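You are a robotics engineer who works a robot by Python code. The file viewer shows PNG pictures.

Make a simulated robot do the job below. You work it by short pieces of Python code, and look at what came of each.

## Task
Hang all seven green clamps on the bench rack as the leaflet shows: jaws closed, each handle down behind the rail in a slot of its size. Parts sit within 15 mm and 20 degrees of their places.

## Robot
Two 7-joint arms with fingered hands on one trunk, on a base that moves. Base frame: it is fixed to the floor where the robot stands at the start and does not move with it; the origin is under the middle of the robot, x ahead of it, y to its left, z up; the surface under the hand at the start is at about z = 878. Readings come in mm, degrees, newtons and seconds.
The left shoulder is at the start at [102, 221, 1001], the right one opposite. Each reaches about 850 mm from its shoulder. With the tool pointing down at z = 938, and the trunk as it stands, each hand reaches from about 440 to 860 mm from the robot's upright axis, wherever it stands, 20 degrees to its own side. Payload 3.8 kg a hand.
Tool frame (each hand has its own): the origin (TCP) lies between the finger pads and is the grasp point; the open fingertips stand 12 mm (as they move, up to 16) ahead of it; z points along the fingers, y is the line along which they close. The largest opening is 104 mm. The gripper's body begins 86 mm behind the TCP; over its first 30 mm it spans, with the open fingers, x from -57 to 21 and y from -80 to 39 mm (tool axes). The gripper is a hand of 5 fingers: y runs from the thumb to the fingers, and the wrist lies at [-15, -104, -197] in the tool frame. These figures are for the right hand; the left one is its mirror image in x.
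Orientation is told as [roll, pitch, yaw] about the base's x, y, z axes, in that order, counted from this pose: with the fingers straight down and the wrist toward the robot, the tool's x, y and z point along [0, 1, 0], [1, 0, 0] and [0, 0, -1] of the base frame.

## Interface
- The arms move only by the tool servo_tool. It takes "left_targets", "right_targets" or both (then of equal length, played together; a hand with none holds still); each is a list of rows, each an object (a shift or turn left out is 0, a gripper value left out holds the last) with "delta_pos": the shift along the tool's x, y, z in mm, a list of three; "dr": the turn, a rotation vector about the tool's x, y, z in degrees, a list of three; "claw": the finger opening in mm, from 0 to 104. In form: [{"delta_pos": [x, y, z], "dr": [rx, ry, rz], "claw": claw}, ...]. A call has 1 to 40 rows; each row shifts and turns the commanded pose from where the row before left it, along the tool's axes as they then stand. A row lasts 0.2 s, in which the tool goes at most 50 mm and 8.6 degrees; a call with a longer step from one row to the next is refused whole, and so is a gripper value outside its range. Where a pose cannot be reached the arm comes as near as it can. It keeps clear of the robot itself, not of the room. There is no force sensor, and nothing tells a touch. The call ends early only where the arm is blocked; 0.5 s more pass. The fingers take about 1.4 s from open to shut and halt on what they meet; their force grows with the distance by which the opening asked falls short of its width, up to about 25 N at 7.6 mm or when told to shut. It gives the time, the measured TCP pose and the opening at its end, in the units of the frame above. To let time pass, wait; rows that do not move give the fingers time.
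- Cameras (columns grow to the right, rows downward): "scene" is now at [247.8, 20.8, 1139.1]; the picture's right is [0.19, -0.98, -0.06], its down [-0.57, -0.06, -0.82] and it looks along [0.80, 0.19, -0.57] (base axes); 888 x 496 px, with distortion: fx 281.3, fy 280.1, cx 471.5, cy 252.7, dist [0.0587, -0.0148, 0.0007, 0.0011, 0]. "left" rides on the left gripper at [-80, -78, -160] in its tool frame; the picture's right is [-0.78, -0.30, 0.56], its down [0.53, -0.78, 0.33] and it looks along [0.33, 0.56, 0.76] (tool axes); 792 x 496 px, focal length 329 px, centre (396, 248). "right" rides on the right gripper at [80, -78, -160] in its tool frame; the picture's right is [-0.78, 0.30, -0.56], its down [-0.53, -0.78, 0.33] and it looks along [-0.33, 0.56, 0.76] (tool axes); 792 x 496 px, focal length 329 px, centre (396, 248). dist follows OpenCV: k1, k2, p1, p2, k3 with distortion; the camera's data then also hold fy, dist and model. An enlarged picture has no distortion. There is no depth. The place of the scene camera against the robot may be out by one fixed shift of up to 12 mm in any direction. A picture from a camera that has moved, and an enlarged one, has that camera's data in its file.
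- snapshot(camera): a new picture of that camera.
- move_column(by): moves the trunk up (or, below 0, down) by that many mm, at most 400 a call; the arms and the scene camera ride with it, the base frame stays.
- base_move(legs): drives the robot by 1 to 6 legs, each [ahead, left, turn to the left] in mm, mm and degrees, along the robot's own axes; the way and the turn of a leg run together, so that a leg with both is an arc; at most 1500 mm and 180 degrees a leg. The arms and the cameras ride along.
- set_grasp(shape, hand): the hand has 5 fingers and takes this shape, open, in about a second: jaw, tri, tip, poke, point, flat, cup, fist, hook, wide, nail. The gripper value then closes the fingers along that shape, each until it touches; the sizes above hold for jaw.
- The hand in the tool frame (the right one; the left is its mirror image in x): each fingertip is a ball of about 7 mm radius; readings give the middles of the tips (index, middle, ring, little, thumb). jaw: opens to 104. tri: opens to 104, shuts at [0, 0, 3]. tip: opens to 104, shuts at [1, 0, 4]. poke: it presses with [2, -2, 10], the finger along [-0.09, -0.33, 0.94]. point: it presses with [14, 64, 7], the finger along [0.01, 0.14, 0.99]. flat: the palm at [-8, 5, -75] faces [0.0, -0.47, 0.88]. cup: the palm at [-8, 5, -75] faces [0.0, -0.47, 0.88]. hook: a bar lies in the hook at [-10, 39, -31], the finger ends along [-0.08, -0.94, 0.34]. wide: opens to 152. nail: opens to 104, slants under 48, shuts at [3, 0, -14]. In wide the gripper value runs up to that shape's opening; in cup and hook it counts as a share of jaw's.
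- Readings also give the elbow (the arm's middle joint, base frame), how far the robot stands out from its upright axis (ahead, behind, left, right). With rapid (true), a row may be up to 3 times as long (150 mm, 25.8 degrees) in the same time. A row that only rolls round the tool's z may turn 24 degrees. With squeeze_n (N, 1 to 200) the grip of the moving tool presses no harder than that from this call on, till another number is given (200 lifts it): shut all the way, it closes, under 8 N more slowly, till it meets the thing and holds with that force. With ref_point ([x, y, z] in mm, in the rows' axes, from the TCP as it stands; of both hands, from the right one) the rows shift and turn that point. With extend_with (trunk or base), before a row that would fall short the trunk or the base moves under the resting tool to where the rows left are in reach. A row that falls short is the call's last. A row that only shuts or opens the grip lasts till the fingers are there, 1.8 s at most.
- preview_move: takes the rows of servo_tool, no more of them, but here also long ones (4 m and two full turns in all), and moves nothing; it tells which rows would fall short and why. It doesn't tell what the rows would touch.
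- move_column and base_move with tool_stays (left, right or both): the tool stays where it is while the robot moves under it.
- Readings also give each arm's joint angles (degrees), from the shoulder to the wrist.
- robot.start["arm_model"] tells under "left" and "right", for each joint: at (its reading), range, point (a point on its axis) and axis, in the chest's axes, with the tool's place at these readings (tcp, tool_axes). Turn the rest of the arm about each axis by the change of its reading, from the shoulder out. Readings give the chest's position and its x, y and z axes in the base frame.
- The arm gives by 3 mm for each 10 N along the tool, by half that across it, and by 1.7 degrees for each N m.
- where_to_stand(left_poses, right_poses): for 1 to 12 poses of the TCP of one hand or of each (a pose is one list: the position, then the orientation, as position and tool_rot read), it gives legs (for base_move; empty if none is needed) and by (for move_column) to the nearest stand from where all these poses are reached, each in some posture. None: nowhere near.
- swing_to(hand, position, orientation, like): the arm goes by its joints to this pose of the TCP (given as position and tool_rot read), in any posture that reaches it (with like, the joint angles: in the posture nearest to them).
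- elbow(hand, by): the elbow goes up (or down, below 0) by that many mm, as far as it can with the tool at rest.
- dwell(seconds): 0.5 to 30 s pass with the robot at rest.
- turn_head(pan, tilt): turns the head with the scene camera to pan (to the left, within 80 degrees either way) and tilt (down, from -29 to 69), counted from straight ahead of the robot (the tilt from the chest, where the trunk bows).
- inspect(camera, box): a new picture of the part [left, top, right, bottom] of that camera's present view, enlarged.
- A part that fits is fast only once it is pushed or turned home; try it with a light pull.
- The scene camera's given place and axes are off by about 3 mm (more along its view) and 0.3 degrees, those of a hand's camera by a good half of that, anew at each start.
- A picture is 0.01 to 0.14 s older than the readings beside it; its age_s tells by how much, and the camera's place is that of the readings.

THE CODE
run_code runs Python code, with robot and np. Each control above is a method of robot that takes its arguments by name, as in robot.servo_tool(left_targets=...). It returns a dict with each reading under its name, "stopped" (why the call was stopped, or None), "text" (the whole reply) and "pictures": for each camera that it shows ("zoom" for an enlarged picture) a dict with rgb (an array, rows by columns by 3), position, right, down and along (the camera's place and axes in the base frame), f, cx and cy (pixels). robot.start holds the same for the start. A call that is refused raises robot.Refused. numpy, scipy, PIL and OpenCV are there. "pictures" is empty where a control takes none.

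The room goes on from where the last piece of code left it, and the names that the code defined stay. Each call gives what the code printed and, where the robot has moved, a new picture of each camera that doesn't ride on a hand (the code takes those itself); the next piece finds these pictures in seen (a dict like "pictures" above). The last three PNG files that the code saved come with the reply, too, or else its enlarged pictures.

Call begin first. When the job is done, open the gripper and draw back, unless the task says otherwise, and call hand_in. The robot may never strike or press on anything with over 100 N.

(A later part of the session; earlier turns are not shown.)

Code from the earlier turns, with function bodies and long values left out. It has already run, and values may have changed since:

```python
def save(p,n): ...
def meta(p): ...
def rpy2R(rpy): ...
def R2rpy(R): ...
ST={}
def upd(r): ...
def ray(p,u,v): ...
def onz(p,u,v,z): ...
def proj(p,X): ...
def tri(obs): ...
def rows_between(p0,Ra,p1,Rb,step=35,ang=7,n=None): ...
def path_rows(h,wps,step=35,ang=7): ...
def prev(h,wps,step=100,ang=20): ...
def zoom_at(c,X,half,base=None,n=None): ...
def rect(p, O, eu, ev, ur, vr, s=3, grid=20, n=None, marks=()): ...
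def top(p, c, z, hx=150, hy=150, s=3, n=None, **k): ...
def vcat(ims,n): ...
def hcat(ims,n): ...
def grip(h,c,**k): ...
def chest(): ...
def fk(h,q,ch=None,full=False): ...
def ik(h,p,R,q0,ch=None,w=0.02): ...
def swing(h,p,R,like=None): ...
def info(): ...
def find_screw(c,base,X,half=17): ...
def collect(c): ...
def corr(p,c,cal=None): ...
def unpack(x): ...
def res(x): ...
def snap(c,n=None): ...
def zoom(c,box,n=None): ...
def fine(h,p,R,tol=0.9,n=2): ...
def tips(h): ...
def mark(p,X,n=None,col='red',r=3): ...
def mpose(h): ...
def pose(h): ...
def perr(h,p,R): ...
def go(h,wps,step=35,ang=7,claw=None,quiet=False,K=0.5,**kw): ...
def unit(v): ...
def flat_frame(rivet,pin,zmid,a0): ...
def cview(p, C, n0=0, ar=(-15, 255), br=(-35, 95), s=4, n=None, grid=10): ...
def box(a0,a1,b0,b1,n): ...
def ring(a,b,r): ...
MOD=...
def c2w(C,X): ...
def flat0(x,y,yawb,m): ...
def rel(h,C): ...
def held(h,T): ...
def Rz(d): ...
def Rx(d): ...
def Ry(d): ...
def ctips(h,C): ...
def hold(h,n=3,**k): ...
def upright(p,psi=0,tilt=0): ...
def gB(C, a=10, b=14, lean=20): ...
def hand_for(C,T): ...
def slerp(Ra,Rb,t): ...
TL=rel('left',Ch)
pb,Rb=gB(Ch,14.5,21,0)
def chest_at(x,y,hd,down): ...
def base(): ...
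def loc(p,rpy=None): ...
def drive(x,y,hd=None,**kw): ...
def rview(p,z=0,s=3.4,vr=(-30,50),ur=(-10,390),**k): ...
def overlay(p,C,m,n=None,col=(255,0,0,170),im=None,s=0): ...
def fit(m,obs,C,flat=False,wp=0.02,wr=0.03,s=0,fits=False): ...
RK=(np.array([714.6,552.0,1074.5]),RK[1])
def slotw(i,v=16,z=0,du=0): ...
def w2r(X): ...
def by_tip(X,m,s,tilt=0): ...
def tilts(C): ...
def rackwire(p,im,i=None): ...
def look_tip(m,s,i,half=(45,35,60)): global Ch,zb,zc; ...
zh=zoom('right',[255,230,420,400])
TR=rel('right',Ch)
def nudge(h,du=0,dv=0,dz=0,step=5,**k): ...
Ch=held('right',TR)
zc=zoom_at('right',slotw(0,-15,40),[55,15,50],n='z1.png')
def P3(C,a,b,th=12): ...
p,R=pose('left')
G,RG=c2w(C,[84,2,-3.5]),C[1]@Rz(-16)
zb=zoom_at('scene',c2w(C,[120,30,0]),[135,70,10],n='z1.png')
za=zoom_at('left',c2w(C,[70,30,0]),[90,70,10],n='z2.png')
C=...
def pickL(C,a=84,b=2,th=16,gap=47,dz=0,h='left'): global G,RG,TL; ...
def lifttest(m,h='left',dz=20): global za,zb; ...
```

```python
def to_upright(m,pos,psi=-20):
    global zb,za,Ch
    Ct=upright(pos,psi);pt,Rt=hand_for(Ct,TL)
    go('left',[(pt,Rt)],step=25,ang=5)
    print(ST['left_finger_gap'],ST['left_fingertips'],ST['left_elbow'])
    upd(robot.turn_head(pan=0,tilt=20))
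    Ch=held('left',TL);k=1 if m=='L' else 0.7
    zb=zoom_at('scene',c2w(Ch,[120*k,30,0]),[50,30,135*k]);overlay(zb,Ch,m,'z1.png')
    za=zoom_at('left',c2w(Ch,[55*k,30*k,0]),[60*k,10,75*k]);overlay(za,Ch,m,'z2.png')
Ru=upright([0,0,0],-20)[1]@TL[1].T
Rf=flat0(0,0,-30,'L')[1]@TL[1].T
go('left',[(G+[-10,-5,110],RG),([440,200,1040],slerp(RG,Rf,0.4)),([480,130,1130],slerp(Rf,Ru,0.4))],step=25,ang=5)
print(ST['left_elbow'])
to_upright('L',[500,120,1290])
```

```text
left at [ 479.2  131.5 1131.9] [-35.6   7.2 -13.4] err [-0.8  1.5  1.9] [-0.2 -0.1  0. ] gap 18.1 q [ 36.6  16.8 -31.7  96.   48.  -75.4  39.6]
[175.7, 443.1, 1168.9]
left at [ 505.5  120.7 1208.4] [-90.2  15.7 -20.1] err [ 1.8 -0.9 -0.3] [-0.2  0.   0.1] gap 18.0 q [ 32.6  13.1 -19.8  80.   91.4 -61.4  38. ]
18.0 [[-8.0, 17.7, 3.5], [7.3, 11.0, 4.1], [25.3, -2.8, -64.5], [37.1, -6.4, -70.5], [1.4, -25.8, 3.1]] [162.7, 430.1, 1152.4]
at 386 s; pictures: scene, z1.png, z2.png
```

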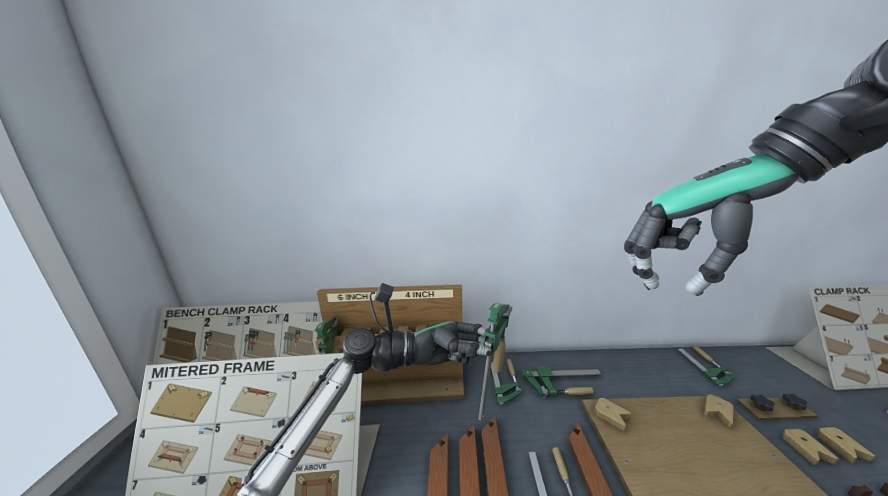

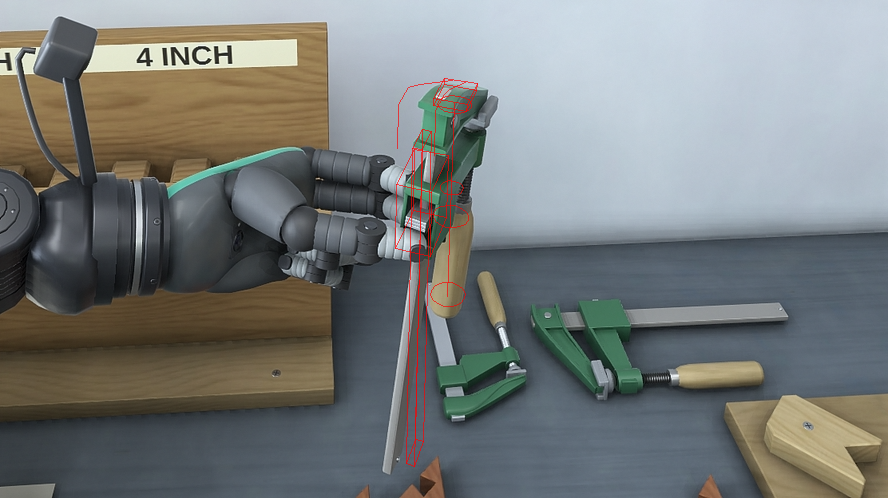

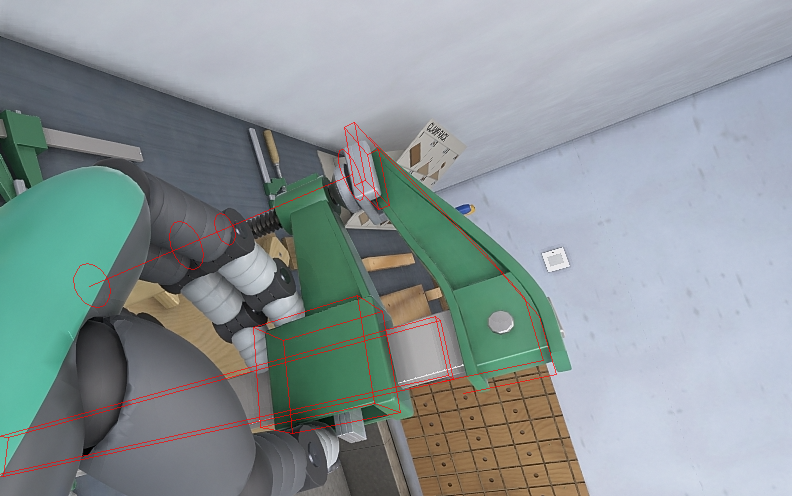

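```python
Ch=fit('L',[(zb,'rivet2',455,121),(zb,'pin2',398,459),(zb,'beo2',389,474),(zb,'tip',447,306),(zb,'clutch',416,222),(za,'rivet',501,321),(za,'bil',266,329),(za,'biu',372,300),(za,'pad',361,169)],Ch)
def present(m,pos,a,b,lean=0,psi=-20):
    global TL,Ch,pb,Rb,za,zb,zc
    TL=rel('left',Ch)
    go('left',[hand_for(upright(pos,psi),TL)],step=20,ang=4)
    Ch=held('left',TL);k=1 if m=='L' else 0.7
    pb,Rb=gB(Ch,a,b,lean)
    go('right',[(pb+[0,-60,90],Rb),(pb+[0,0,50],Rb)],claw=34)
    zb=zoom_at('scene',c2w(Ch,[100*k,30,0]),[50,30,150*k]);overlay(zb,Ch,m,'z1.png')
    zc=zoom_at('right',c2w(Ch,[70*k,30*k,0]),[60*k,20,90*k]);overlay(zc,Ch,m,'z2.png')
    za=zoom_at('left',c2w(Ch,[40*k,30*k,0]),[60*k,10,70*k]);overlay(za,Ch,m,'z3.png')
present('L',[500,120,1290],15.5,23)
```

```text
fit resid [1.2 1.2 1.1 1.6 0.4 1.2 1.1 1.1 0.9] change [  0.1 -11.    2.1   5.8   2.   -5.6   0. ]
left at [ 507.1  124.5 1206.1] [-94.9  12.1 -15.7] err [ 1.4 -0.2  0.2] [ 0.2  0.  -0. ] gap 18.0 q [ 26.9  12.7 -18.3  83.5  93.9 -53.9  34.7]
right at [ 522.   112.6 1326.3] [-0.1 -0.3 69.9] err [-1.   0.8  1.7] [ 0.1 -0.2 -0.1] gap 34.6 q [ 81.3  20.  -47.5  69.9  83.4 -89.7 -25.6]
at 389 s; pictures: scene, z1.png, z2.png, z3.png
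```

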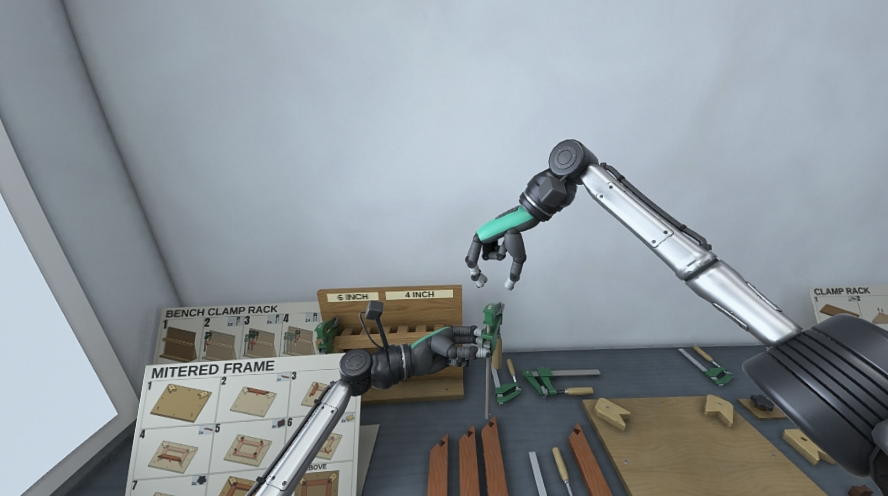

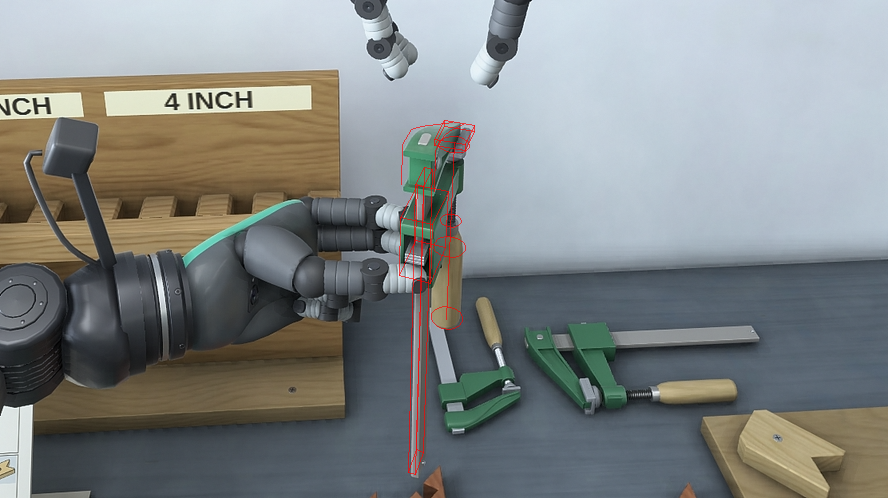

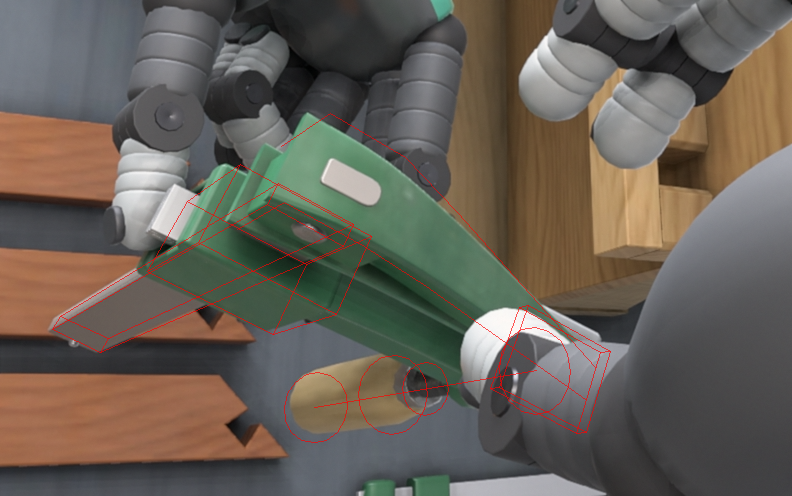

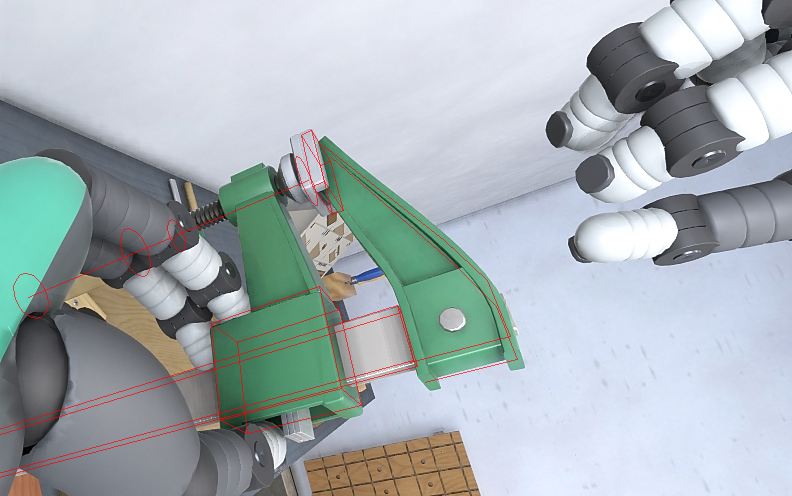

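```python
def pinch(m,a,b,lean=0,n=-2,gap=32):
    global pb,Rb,za,zb,TR
    pb,Rb=gB(Ch,a,b,lean);pb=pb+n*Ch[1][:,2]
    go('right',[(pb-Rb[:,2]*22,Rb)],step=12,claw=gap,quiet=True);go('right',[(pb,Rb)],step=8,quiet=True);fine('right',pb,Rb)
    print(ctips('right',Ch)[[0,1,4]])
    grip('right',0);hold('right',5);print(ST['right_finger_gap'],ctips('right',Ch)[[0,1,4]])
    TR=rel('right',Ch)
    zb=zoom_at('scene',c2w(Ch,[30,20,0]),[45,30,65]);overlay(zb,Ch,m,'z1.png')
    za=zoom_at('left',c2w(Ch,[30,25,0]),[50,10,60]);overlay(za,Ch,m,'z2.png')
pinch('L',14,22)
```

```text
right fine [ 522.9  116.3 1276.2] [ 0.  -0.3 69.9] err [0.2 2.3 0.1] [ 0.1 -0.1 -0.1] q [ 76.5  22.2 -50.1  73.5  83.1 -84.9 -26.2]
[[ 18.2  12.6 -25.9]
 [ 18.1  30.8 -26.1]
 [ 16.9  21.6  21.1]]
right gap 11.9 [[8.2, 12.0, 4.2], [-9.4, 11.7, 4.2], [-25.5, -6.7, -56.7], [-35.4, -8.1, -62.5], [0.4, -12.8, 3.3]]
9.3 [[ 17.8  11.8 -13.3]
 [ 17.7  29.9 -14.6]
 [ 16.5  22.1   8.8]]
at 396 s; pictures: scene, z1.png, z2.png
```

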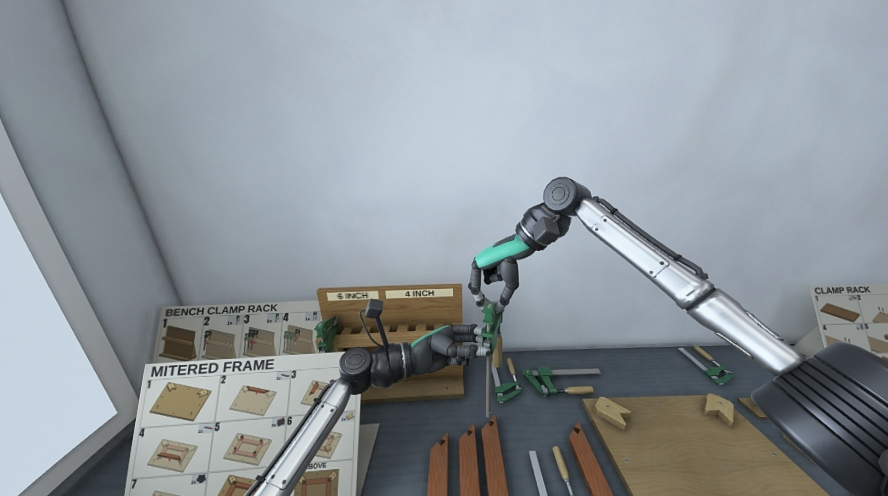

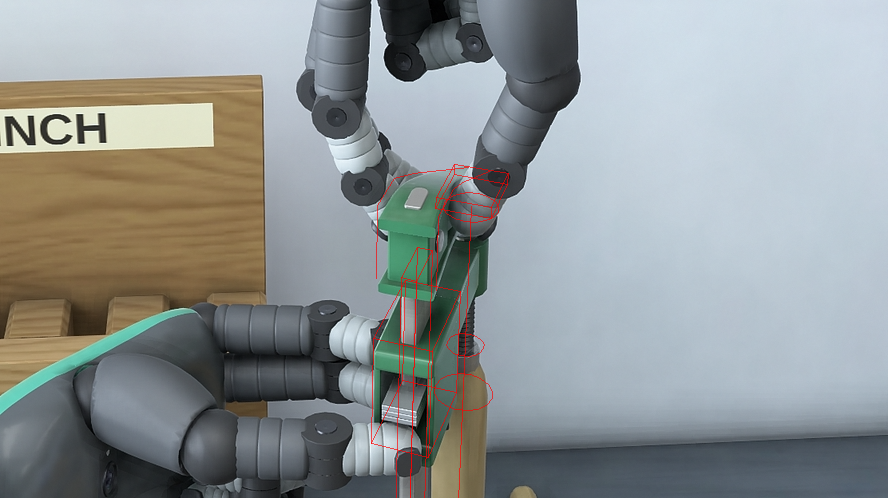

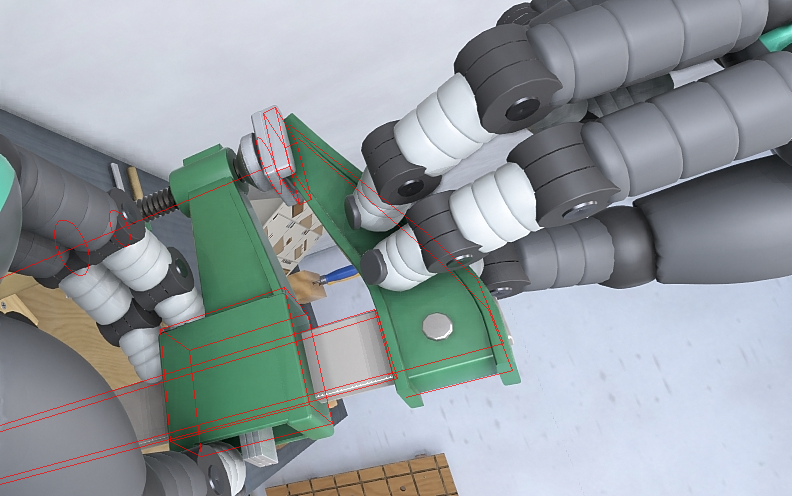

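```python
grip('left',38);hold('left',3);print(ctips('left',Ch)[[0,1,4]])
p,R=pose('right')
go('right',[(p+[0,0,40],R)],step=6)
Ch=held('right',TR)
zb=zoom_at('scene',c2w(Ch,[120,30,0]),[50,30,140]);overlay(zb,Ch,'L','z1.png',s=40)
za=snap('left','z2.png')
```

```text
left gap 38.3 [[-8.8, 27.4, 3.9], [8.7, 26.0, 2.7], [25.1, -7.3, -56.2], [36.5, -8.4, -63.3], [0.4, -24.6, 2.4]]
[[ 81.2  29.4  -5.7]
 [ 97.8  26.   -3.4]
 [ 79.7 -20.3  -1.2]]
right at [ 522.7  114.1 1314.6] [-0.1 -0.3 70. ] err [-0.1 -1.1 -1.6] [ 0.  -0.1  0.1] gap 7.9 q [ 81.   20.5 -48.8  70.4  84.1 -88.5 -25.7]
at 401 s; pictures: scene, z1.png, z2.png
```

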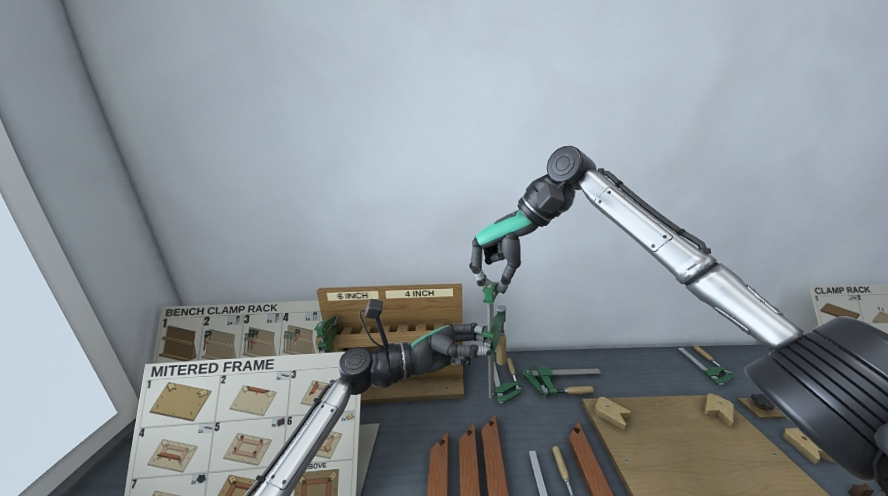

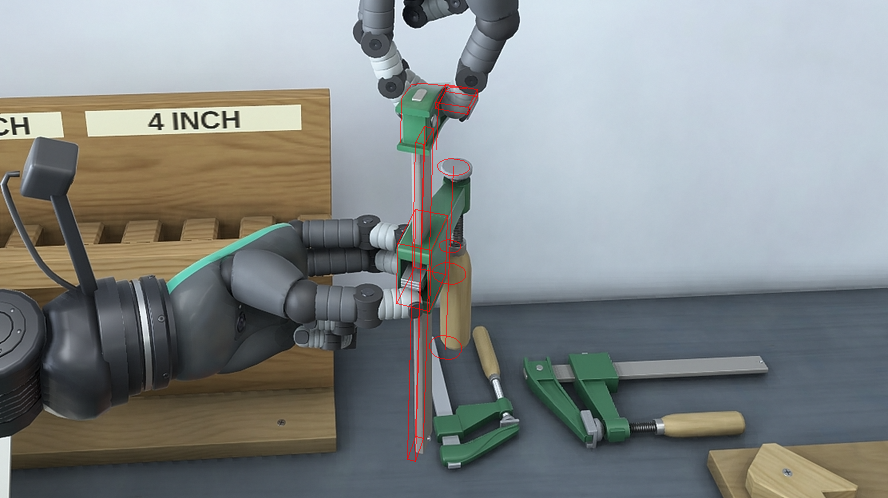

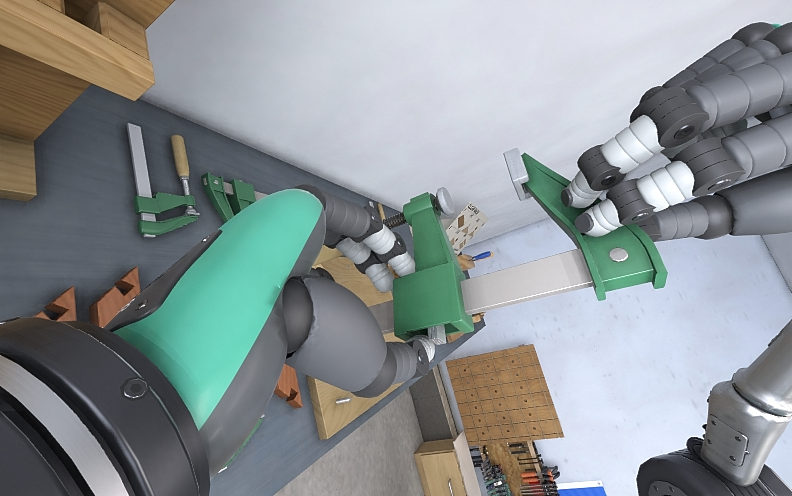

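```python
grip('left',42);hold('left',2)
p,R=pose('right')
go('right',[(p+[0,0,122],R)],step=8)
Ch=held('right',TR)
zb=zoom_at('scene',c2w(Ch,[170,30,0]),[50,30,180]);overlay(zb,Ch,'L','z1.png',s=154)
za=snap('left','z2.png')
```

```text
left gap 41.8 [[-8.3, 28.5, 4.5], [9.1, 27.9, 5.0], [24.1, -6.9, -54.7], [35.7, -8.2, -62.3], [-0.1, -29.9, 3.2]]
right at [ 523.8  115.3 1437. ] [ 0.  -0.3 70. ] err [ 1.   0.7 -0.4] [0. 0. 0.] gap 7.2 q [ 98.1  12.3 -47.3  51.7  86.9 -97.1 -28. ]
at 406 s; pictures: scene, z1.png, z2.png
```

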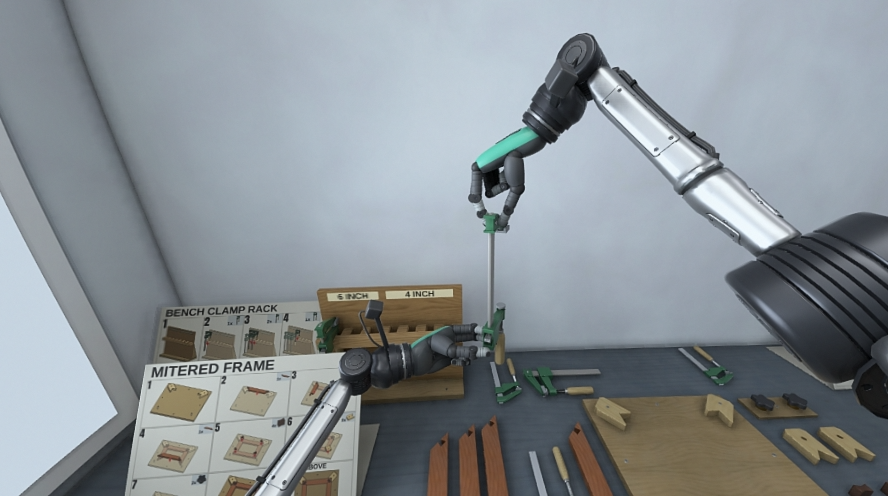

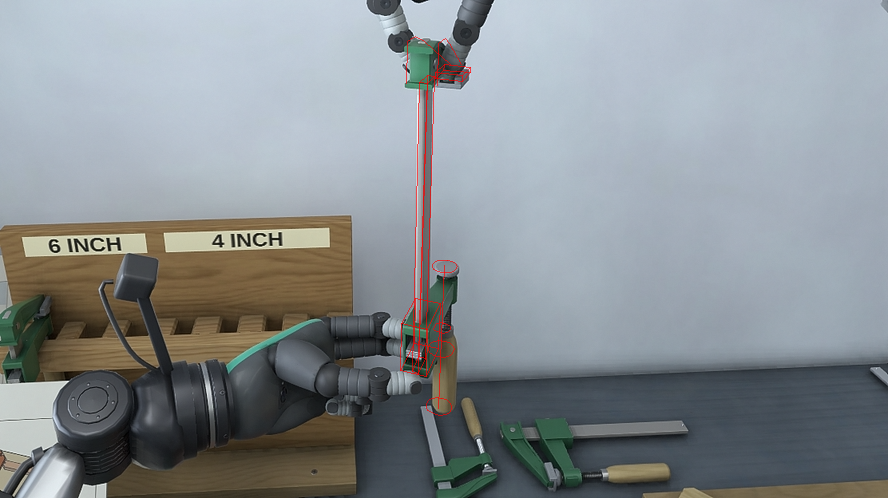

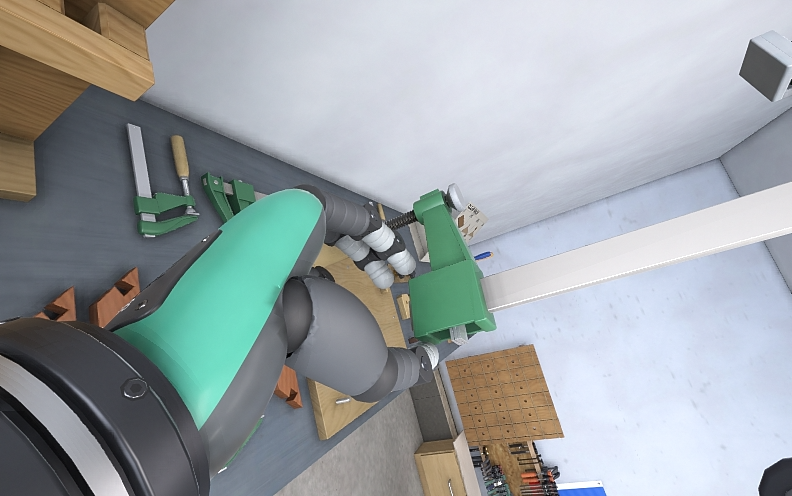

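```python
def left_away():
    p,R=pose('left')
    go('left',[(p-R[:,2]*25+[0,0,-5],R)],step=8,claw=48,quiet=True)
    go('left',[(p-R[:,2]*80+[-20,0,0],R),loc([360,150,1215],[-85,10,-10])],step=30,quiet=True)
    print('left elbow',ST['left_elbow'],ST['stands out'])
left_away()
go('right',[loc([440,-70,1475],[0,0,68])],step=15,ang=3)
if ST['stands out'][2]>400: upd(robot.elbow(hand='left',by=-50));print(ST['left_elbow'],ST['stands out'])
drive(40,380,None)
drive(52,400,27)
upd(robot.turn_head(pan=-20,tilt=28))
info()
```

```text
left elbow [-41.3, 544.4, 1141.9] [616.0, 370.0, 461.0, 341.0]
right at [ 411.9   77.4 1473.6] [ 0.2  0.1 67.5] err [ 0.3  0.2 -1.4] [-0.   0.2  0.3] gap 7.2 q [  94.3   28.5  -43.1   85.1   96.1 -102.5   -6.3]
[-19.6, 444.8, 1097.3] [505.0, 370.0, 416.0, 423.0]
base [38.0, 381.5, -0.8] [505.0, 325.0, 417.0, 422.0]
base [53.6, 401.5, 27.0] [504.0, 368.0, 416.0, 423.0]
robot x, y, heading [53.6, 401.6, 27.0]
trunk travel left (down, up) [-453.0, 3.0]
chest position [27.2, 385.6, 1382.2]
chest axes [[0.8898, 0.4564, -0.0005], [-0.4564, 0.8898, 0.0002], [0.0006, 0.0001, 1.0]]
stands out [504.0, 368.0, 416.0, 423.0]
left_position [306.9, 695.5, 1214.3]
left_tool_rot [-84.9, 10.1, 17.0]
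left_joint angles [-7.0, 11.7, 20.8, 123.2, 89.7, -83.3, 36.8]
left_elbow [-75.9, 661.0, 1100.3]
right_position [477.5, 534.5, 1474.1]
right_tool_rot [0.3, 0.1, 95.0]
right_joint angles [94.3, 28.5, -43.1, 85.0, 96.1, -102.5, -6.3]
right_elbow [454.3, 223.1, 1424.2]
at 420 s; pictures: scene
```

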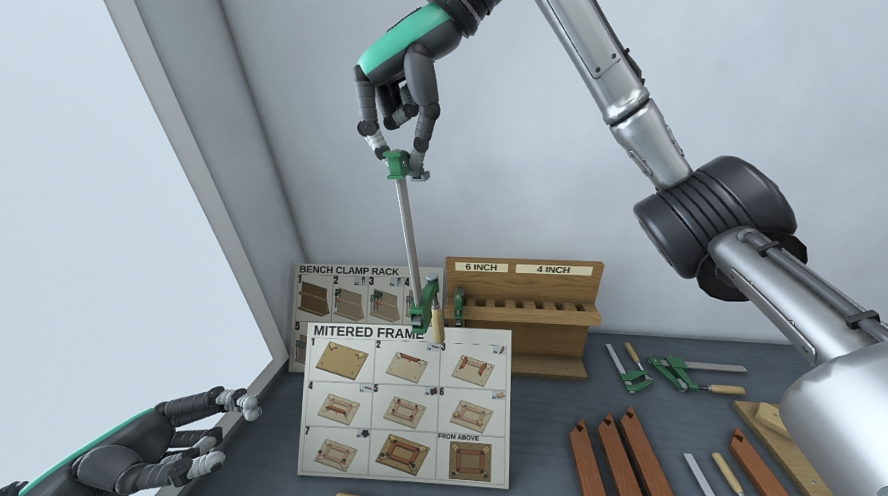

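```python
sl=153.8
wps=[hand_for(by_tip(X,'L',sl),TR) for X in [(545,465,1150),(635,458,1147),slotw(1,-12,38,4)]]
go('right',wps,step=15,ang=2)
upd(robot.dwell(seconds=3))
def look_all(m,s,i,half):
    global zh
    look_tip(m,s,i,half);zh=zoom('right',[310,235,410,330]);overlay(zh,Ch,m,'z3.png',s=s)
look_all('L',sl,1,(55,35,105))
```

```text
right at [ 658.2  460.8 1438. ] [-0.1 -0.1 93.2] err [-0.5  0.1 -1.1] [-0.  -0.  -0.1] gap 7.8 q [  98.4   29.1  -46.4   47.3   89.8 -103.6  -41.9]
model tip [ 91.9 -12.2  37. ]
at 428 s; pictures: scene, z1.png, z2.png, z3.png
```

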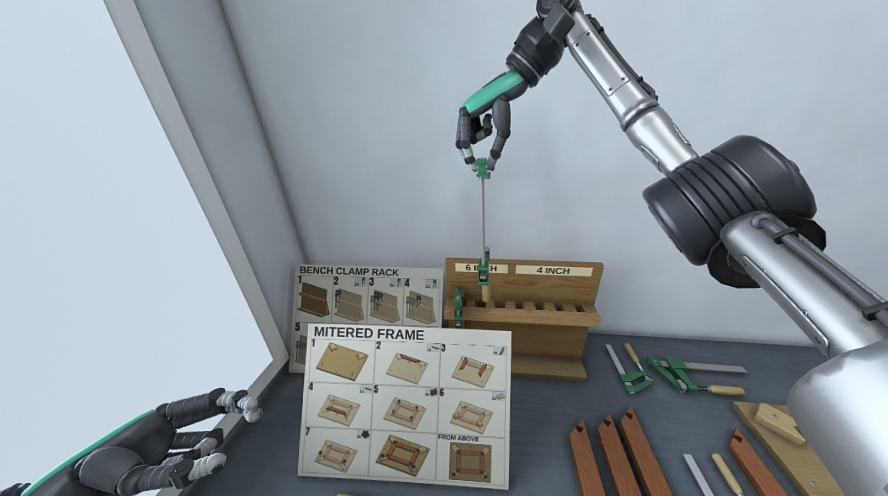

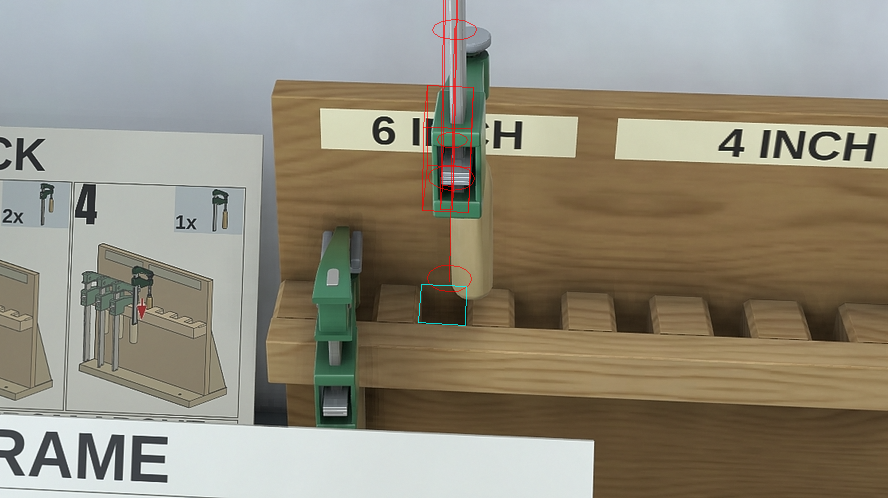

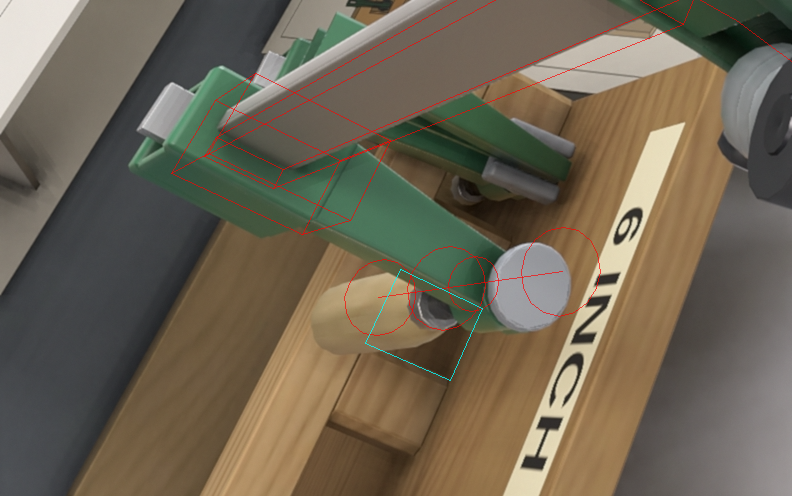

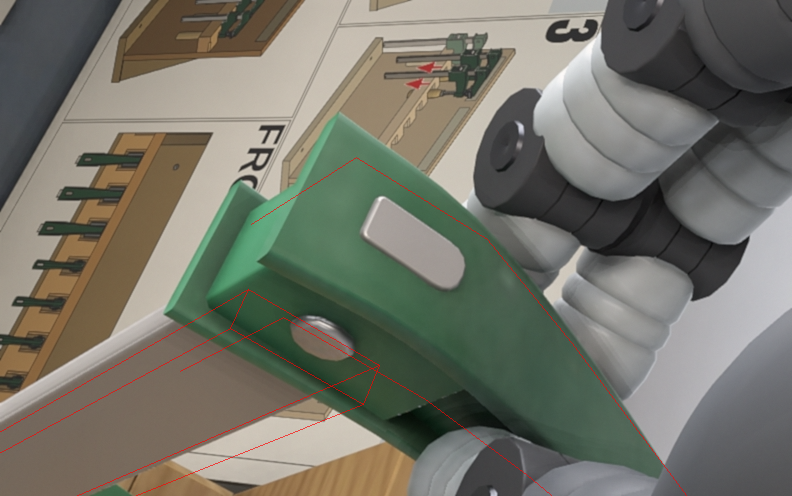

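```python
Ch=fit('L',[(zb,'swivel',469,38),(zb,'tip',472,286),(zb,'tip',472,286),(zb,'bol',434,217),(zb,'bol2',480,217),(zc,'swivel',528,286),(zc,'tip',345,320),(zc,'bou',220,65),(zc,'bou2',169,143),(zc,'bol2',129,166),(zh,'top',413,243),(zh,'rivet2',322,339),(zh,'hto',341,112),(zh,'hto2',258,260)],Ch,s=sl)
def above(m,s,i,z=12,v=15):
    global TR
    TR=rel('right',Ch);print('tilts',tilts(Ch),'tip',w2r(c2w(Ch,np.array(MOD[m]['kp']['tip'])+[s,0,0])))
    go('right',[hand_for(by_tip(slotw(i,v,z),m,s),TR)],step=4,ang=0.8)
    upd(robot.dwell(seconds=3))
    look_tip(m,s,i,(55,35,100) if m=='L' else (45,30,75))
above('L',sl,1)
```

```text
fit resid [2.8 1.7 1.7 1.3 0.9 0.1 1.8 1.3 1.2 1.7 1.1 1.3 0.8 0.4] change [-5.2  1.8  2.9 -1.6  0.5 -2.7  0. ]
tilts [ 2.7 -1.7 -0.5] tip [102.7 -21.   39.4]
right at [ 689.5  466.7 1409. ] [-0.7 -1.4 95.9] err [-1.   0.5 -1.5] [-0.3 -0.1 -0.1] gap 7.1 q [  99.2   24.5  -47.1   33.8   88.  -101.2  -53.8]
model tip [89.6 14.4 10.6]
at 434 s; pictures: scene, z1.png, z2.png
```

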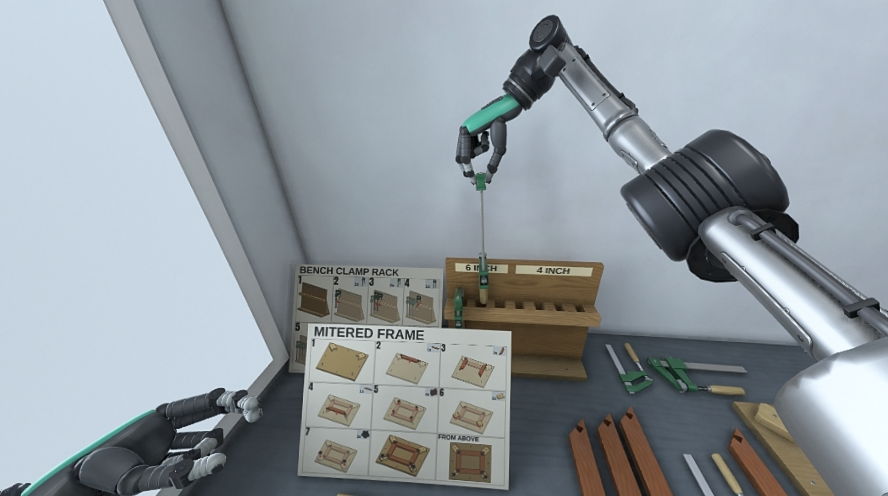

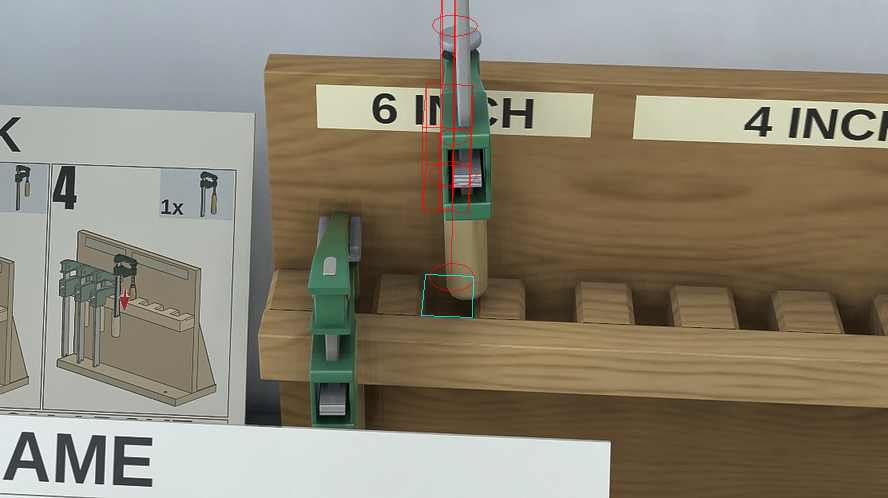

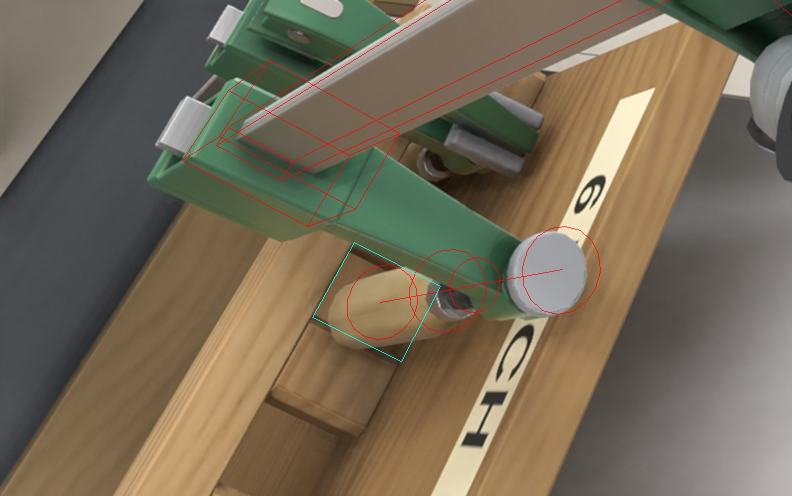

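```python
def tipfix(ub,vb,uc,vc,i,z=10,v=15.5,m='L',s=None,wait=2.5):
    global TR
    X,e=tri([(zb,ub,vb),(zc,uc,vc)]);r=w2r(X);print('tip',r,e)
    Ch=held('right',TR);Xm=c2w(Ch,np.array(MOD[m]['kp']['tip'])+[s,0,0]);TR=rel('right',(Ch[0]+X-Xm,Ch[1]))
    nudge('right',38.4+49.65*i-r[0],v-r[1],z-r[2],step=2)
    upd(robot.dwell(seconds=wait))
    look_tip(m,s,i,(55,35,100) if m=='L' else (45,30,75))
print('swivel',tri([(zb,461,38),(zc,547,273)]),c2w(Ch,[45+sl,70.7,0]))
tipfix(467,290,360,316,1,s=sl)
```

```text
swivel (array([ 732.8,  462.1, 1221.5]), [0.9, 0.9]) [ 734.1  464.3 1227.1]
tip [96.3 11.1  8. ] [1.0, 1.0]
right at [ 692.6  476.  1412.8] [-0.8 -1.3 95.9] err [-1.3  1.   1.1] [-0.3 -0.1 -0.1] gap 6.9 q [ 101.9   21.   -47.8   26.8   86.9 -100.7  -56.7]
model tip [87.4 14.7 11.8]
at 438 s; pictures: scene, z1.png, z2.png
```

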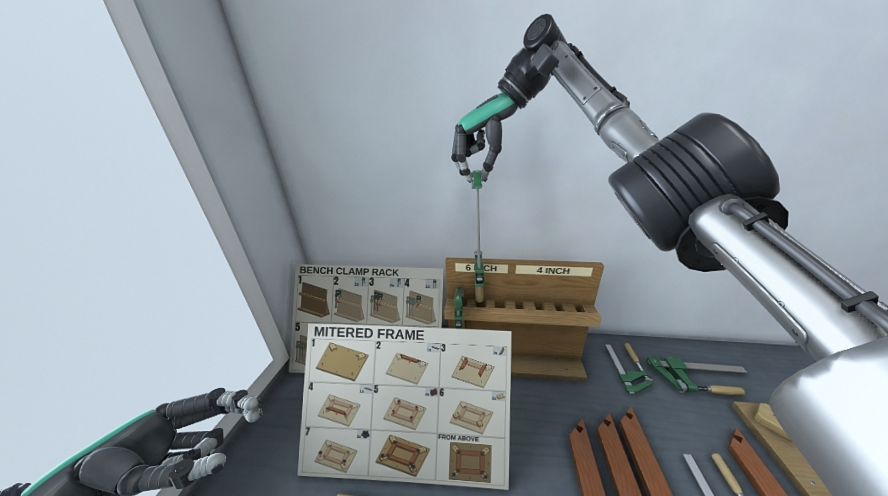

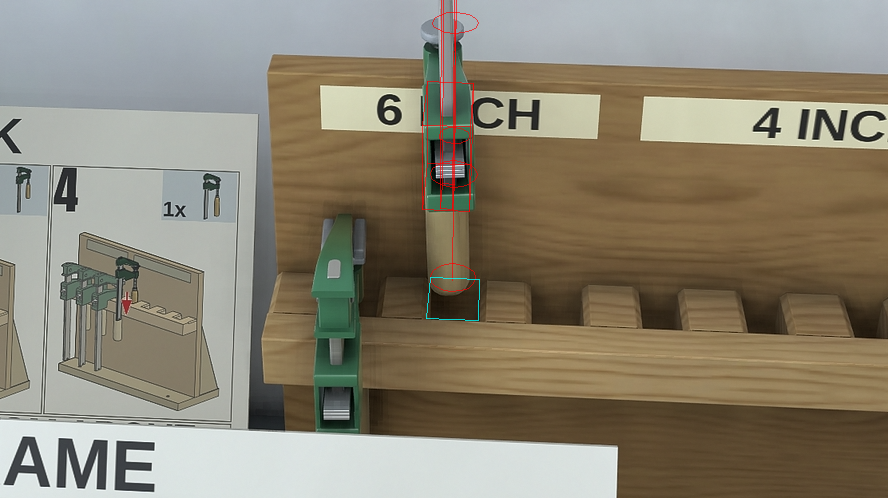

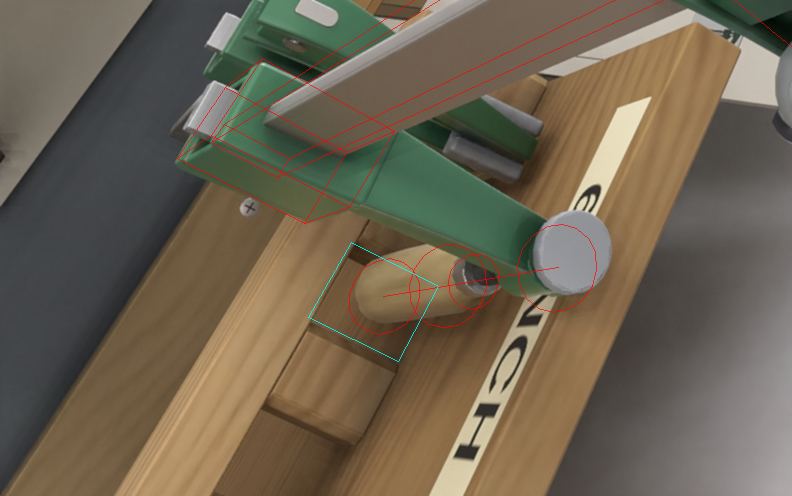

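```python
X,e=tri([(zb,448,285),(zc,387,291)]);r=w2r(X);print(r,e)
nudge('right',du=88.05-r[0],step=1,quiet=True);upd(robot.dwell(seconds=1))
nudge('right',dz=-32,step=3)
look_all('L',sl,1,(55,35,100))
```

```text
[85.1 15.9  8.3] [0.0, 0.0]
right at [ 695.4  472.8 1380.1] [-0.7 -1.3 95.9] err [1.  0.5 0.4] [-0.1  0.  -0. ] gap 8.0 q [ 95.   25.5 -46.2  37.1  87.5 -98.9 -53.8]
model tip [ 91.2  17.2 -20.8]
at 443 s; pictures: scene, z1.png, z2.png, z3.png
```

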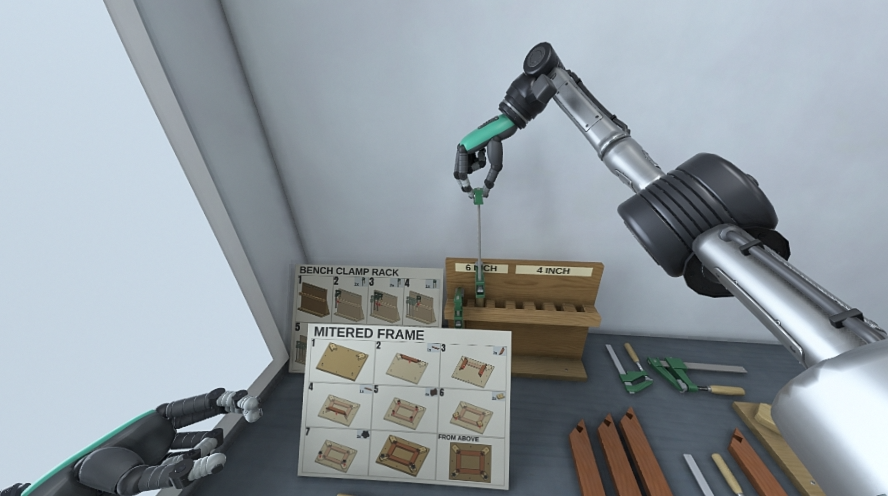

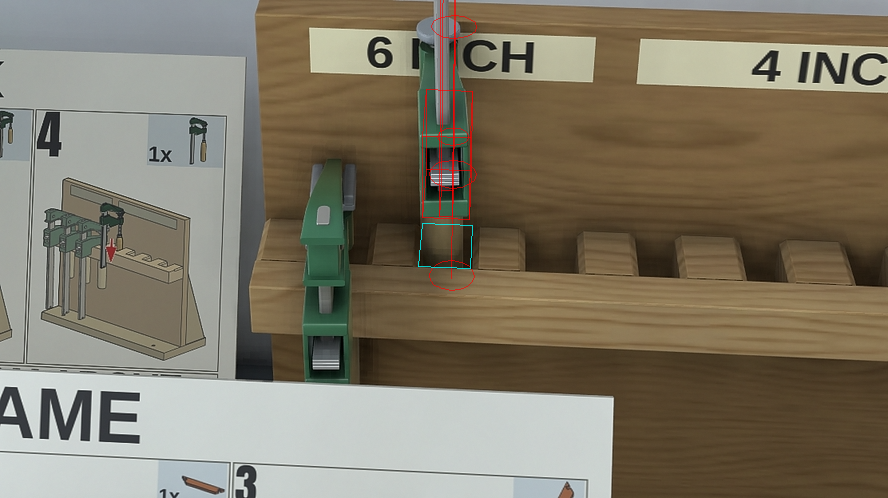

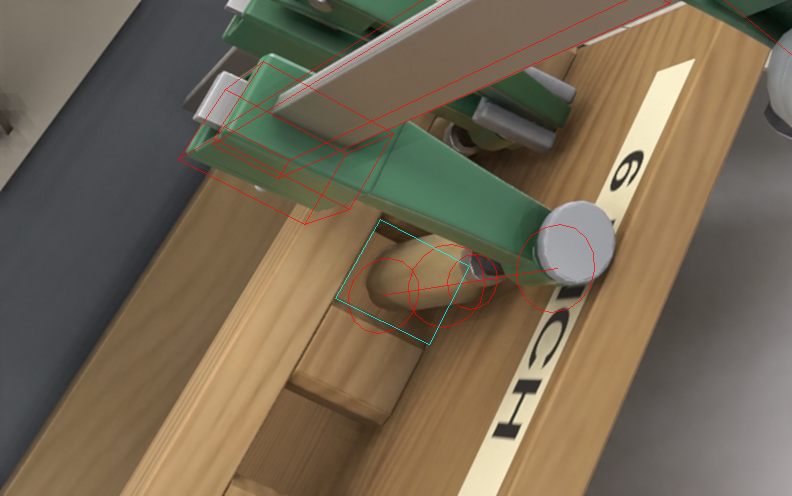

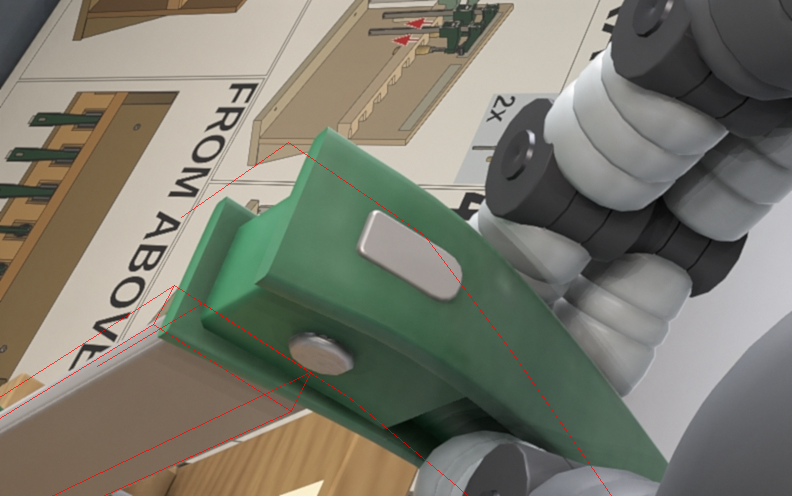

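```python
Ch=fit('L',[(zb,'swivel',438,28),(zb,'bol',425,216),(zb,'bol2',469,216),(zc,'swivel',577,242),(zc,'bou',270,54),(zh,'top',410,255),(zh,'rivet2',321,355),(zh,'hto',328,127),(zh,'hto2',255,283),(zh,'hlo2',159,334)],Ch,s=sl)
TR=rel('right',Ch);print(tilts(Ch),w2r(Ch[0]),w2r(pose('right')[0]))
def head_to(u,v,z,step=8,bref=22,**k):
    # moves the pinched point of the head (a=0,b=bref) by translation
    Cn=(pose('right')[0]+pose('right')[1]@TR[0],pose('right')[1]@TR[1]);r=w2r(c2w(Cn,[0,bref,0]))
    nudge('right',u-r[0],v+bref-r[1],z-r[2],step=step,**k)
head_to(89,-55.5,228)
head_to(90,-56,140)
head_to(90,-56,105,step=6)
zb=zoom_at('scene',slotw(1,-20,60),[55,45,70],n='z1.png')
zc=zoom_at('right',slotw(1,-20,20),[65,45,70],n='z2.png')
```

```text
fit resid [1.  1.1 0.3 0.9 1.5 0.5 0.7 1.1 1.2 1.4] change [ 3.3  6.5 -0.1 -1.2  0.7  4.3  0. ]
[-4.2 -1.6 -0.7] [ 82.  -50.1 319.8] [ 78.1 -24.4 305.4]
right at [ 688.1  463.4 1290.5] [-0.7 -1.8 95.9] err [-2.5 -0.5  1.9] [ 0.4  0.1 -0. ] gap 7.6 q [ 81.6  35.6 -49.6  55.   93.8 -90.  -51.2]
right at [ 691.   463.8 1200.1] [-0.7 -1.8 95.9] err [ 0.9  0.8 -0.5] [ 0.2  0.  -0. ] gap 8.6 q [ 71.   37.2 -48.9  58.1  92.6 -82.7 -55.3]
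right at [ 690.8  463.2 1165.9] [-0.7 -1.8 95.9] err [0.7 0.2 0.3] [ 0.1  0.  -0. ] gap 7.9 q [ 67.4  37.2 -48.7  58.2  92.1 -79.9 -57.2]
at 451 s; pictures: scene, z1.png, z2.png
```

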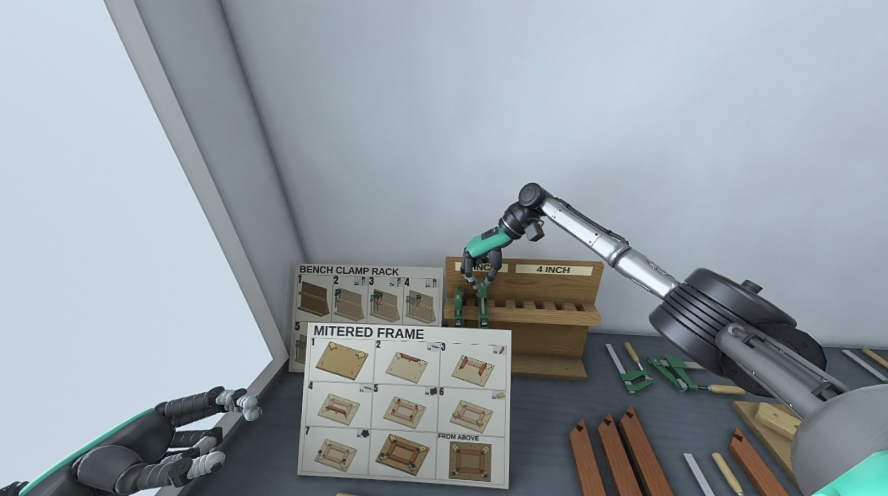

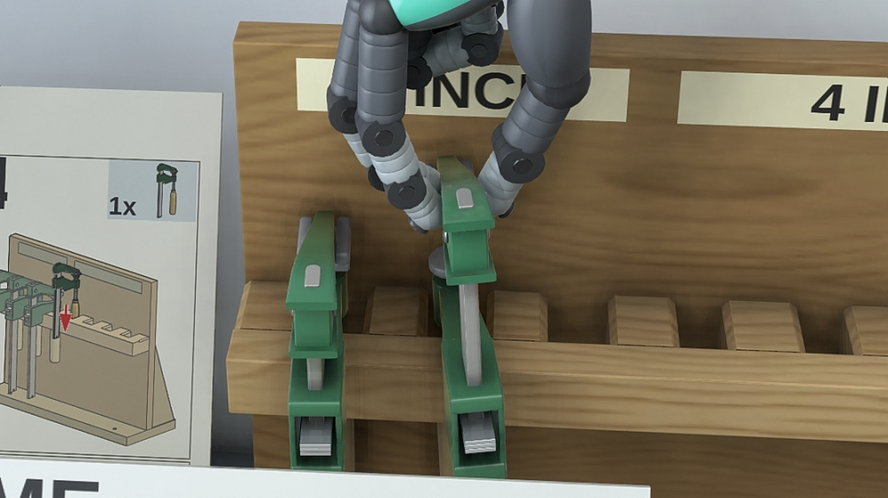

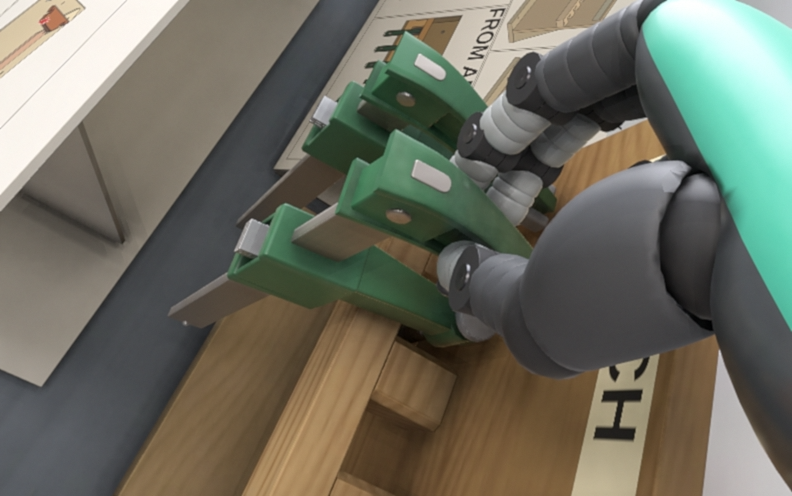

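```python
p,R=pose('right')
go('right',[(p+RK[1]@[0,2,0],Rz(-7)@R)],step=3,ang=1.5)
nudge('right',dz=-25,step=5)
zb=zoom_at('scene',slotw(1,-20,50),[55,45,60],n='z1.png')
print(w2r(c2w(held('right',TR),[0,22,0])),ST['right_fingertips'])
```

```text
right at [ 691.5  466.2 1164.4] [-0.8 -1.8 89. ] err [ 1.2  1.1 -1.4] [ 0.1 -0.1  0.1] gap 8.1 q [ 65.2  39.9 -48.5  64.4  89.6 -75.5 -48.2]
right at [ 690.9  465.  1139.9] [-0.8 -1.8 89. ] err [-0.  -0.6 -0.2] [ 0. -0.  0.] gap 8.6 q [ 62.9  39.5 -48.5  63.6  89.3 -73.6 -50. ]
[ 87.5 -33.4  79.3] [[9.6, 11.4, 4.0], [-9.4, 10.8, 3.8], [-24.1, -4.3, -66.2], [-36.6, -6.2, -69.5], [0.3, -12.9, 2.4]]
at 454 s; pictures: scene, z1.png
```

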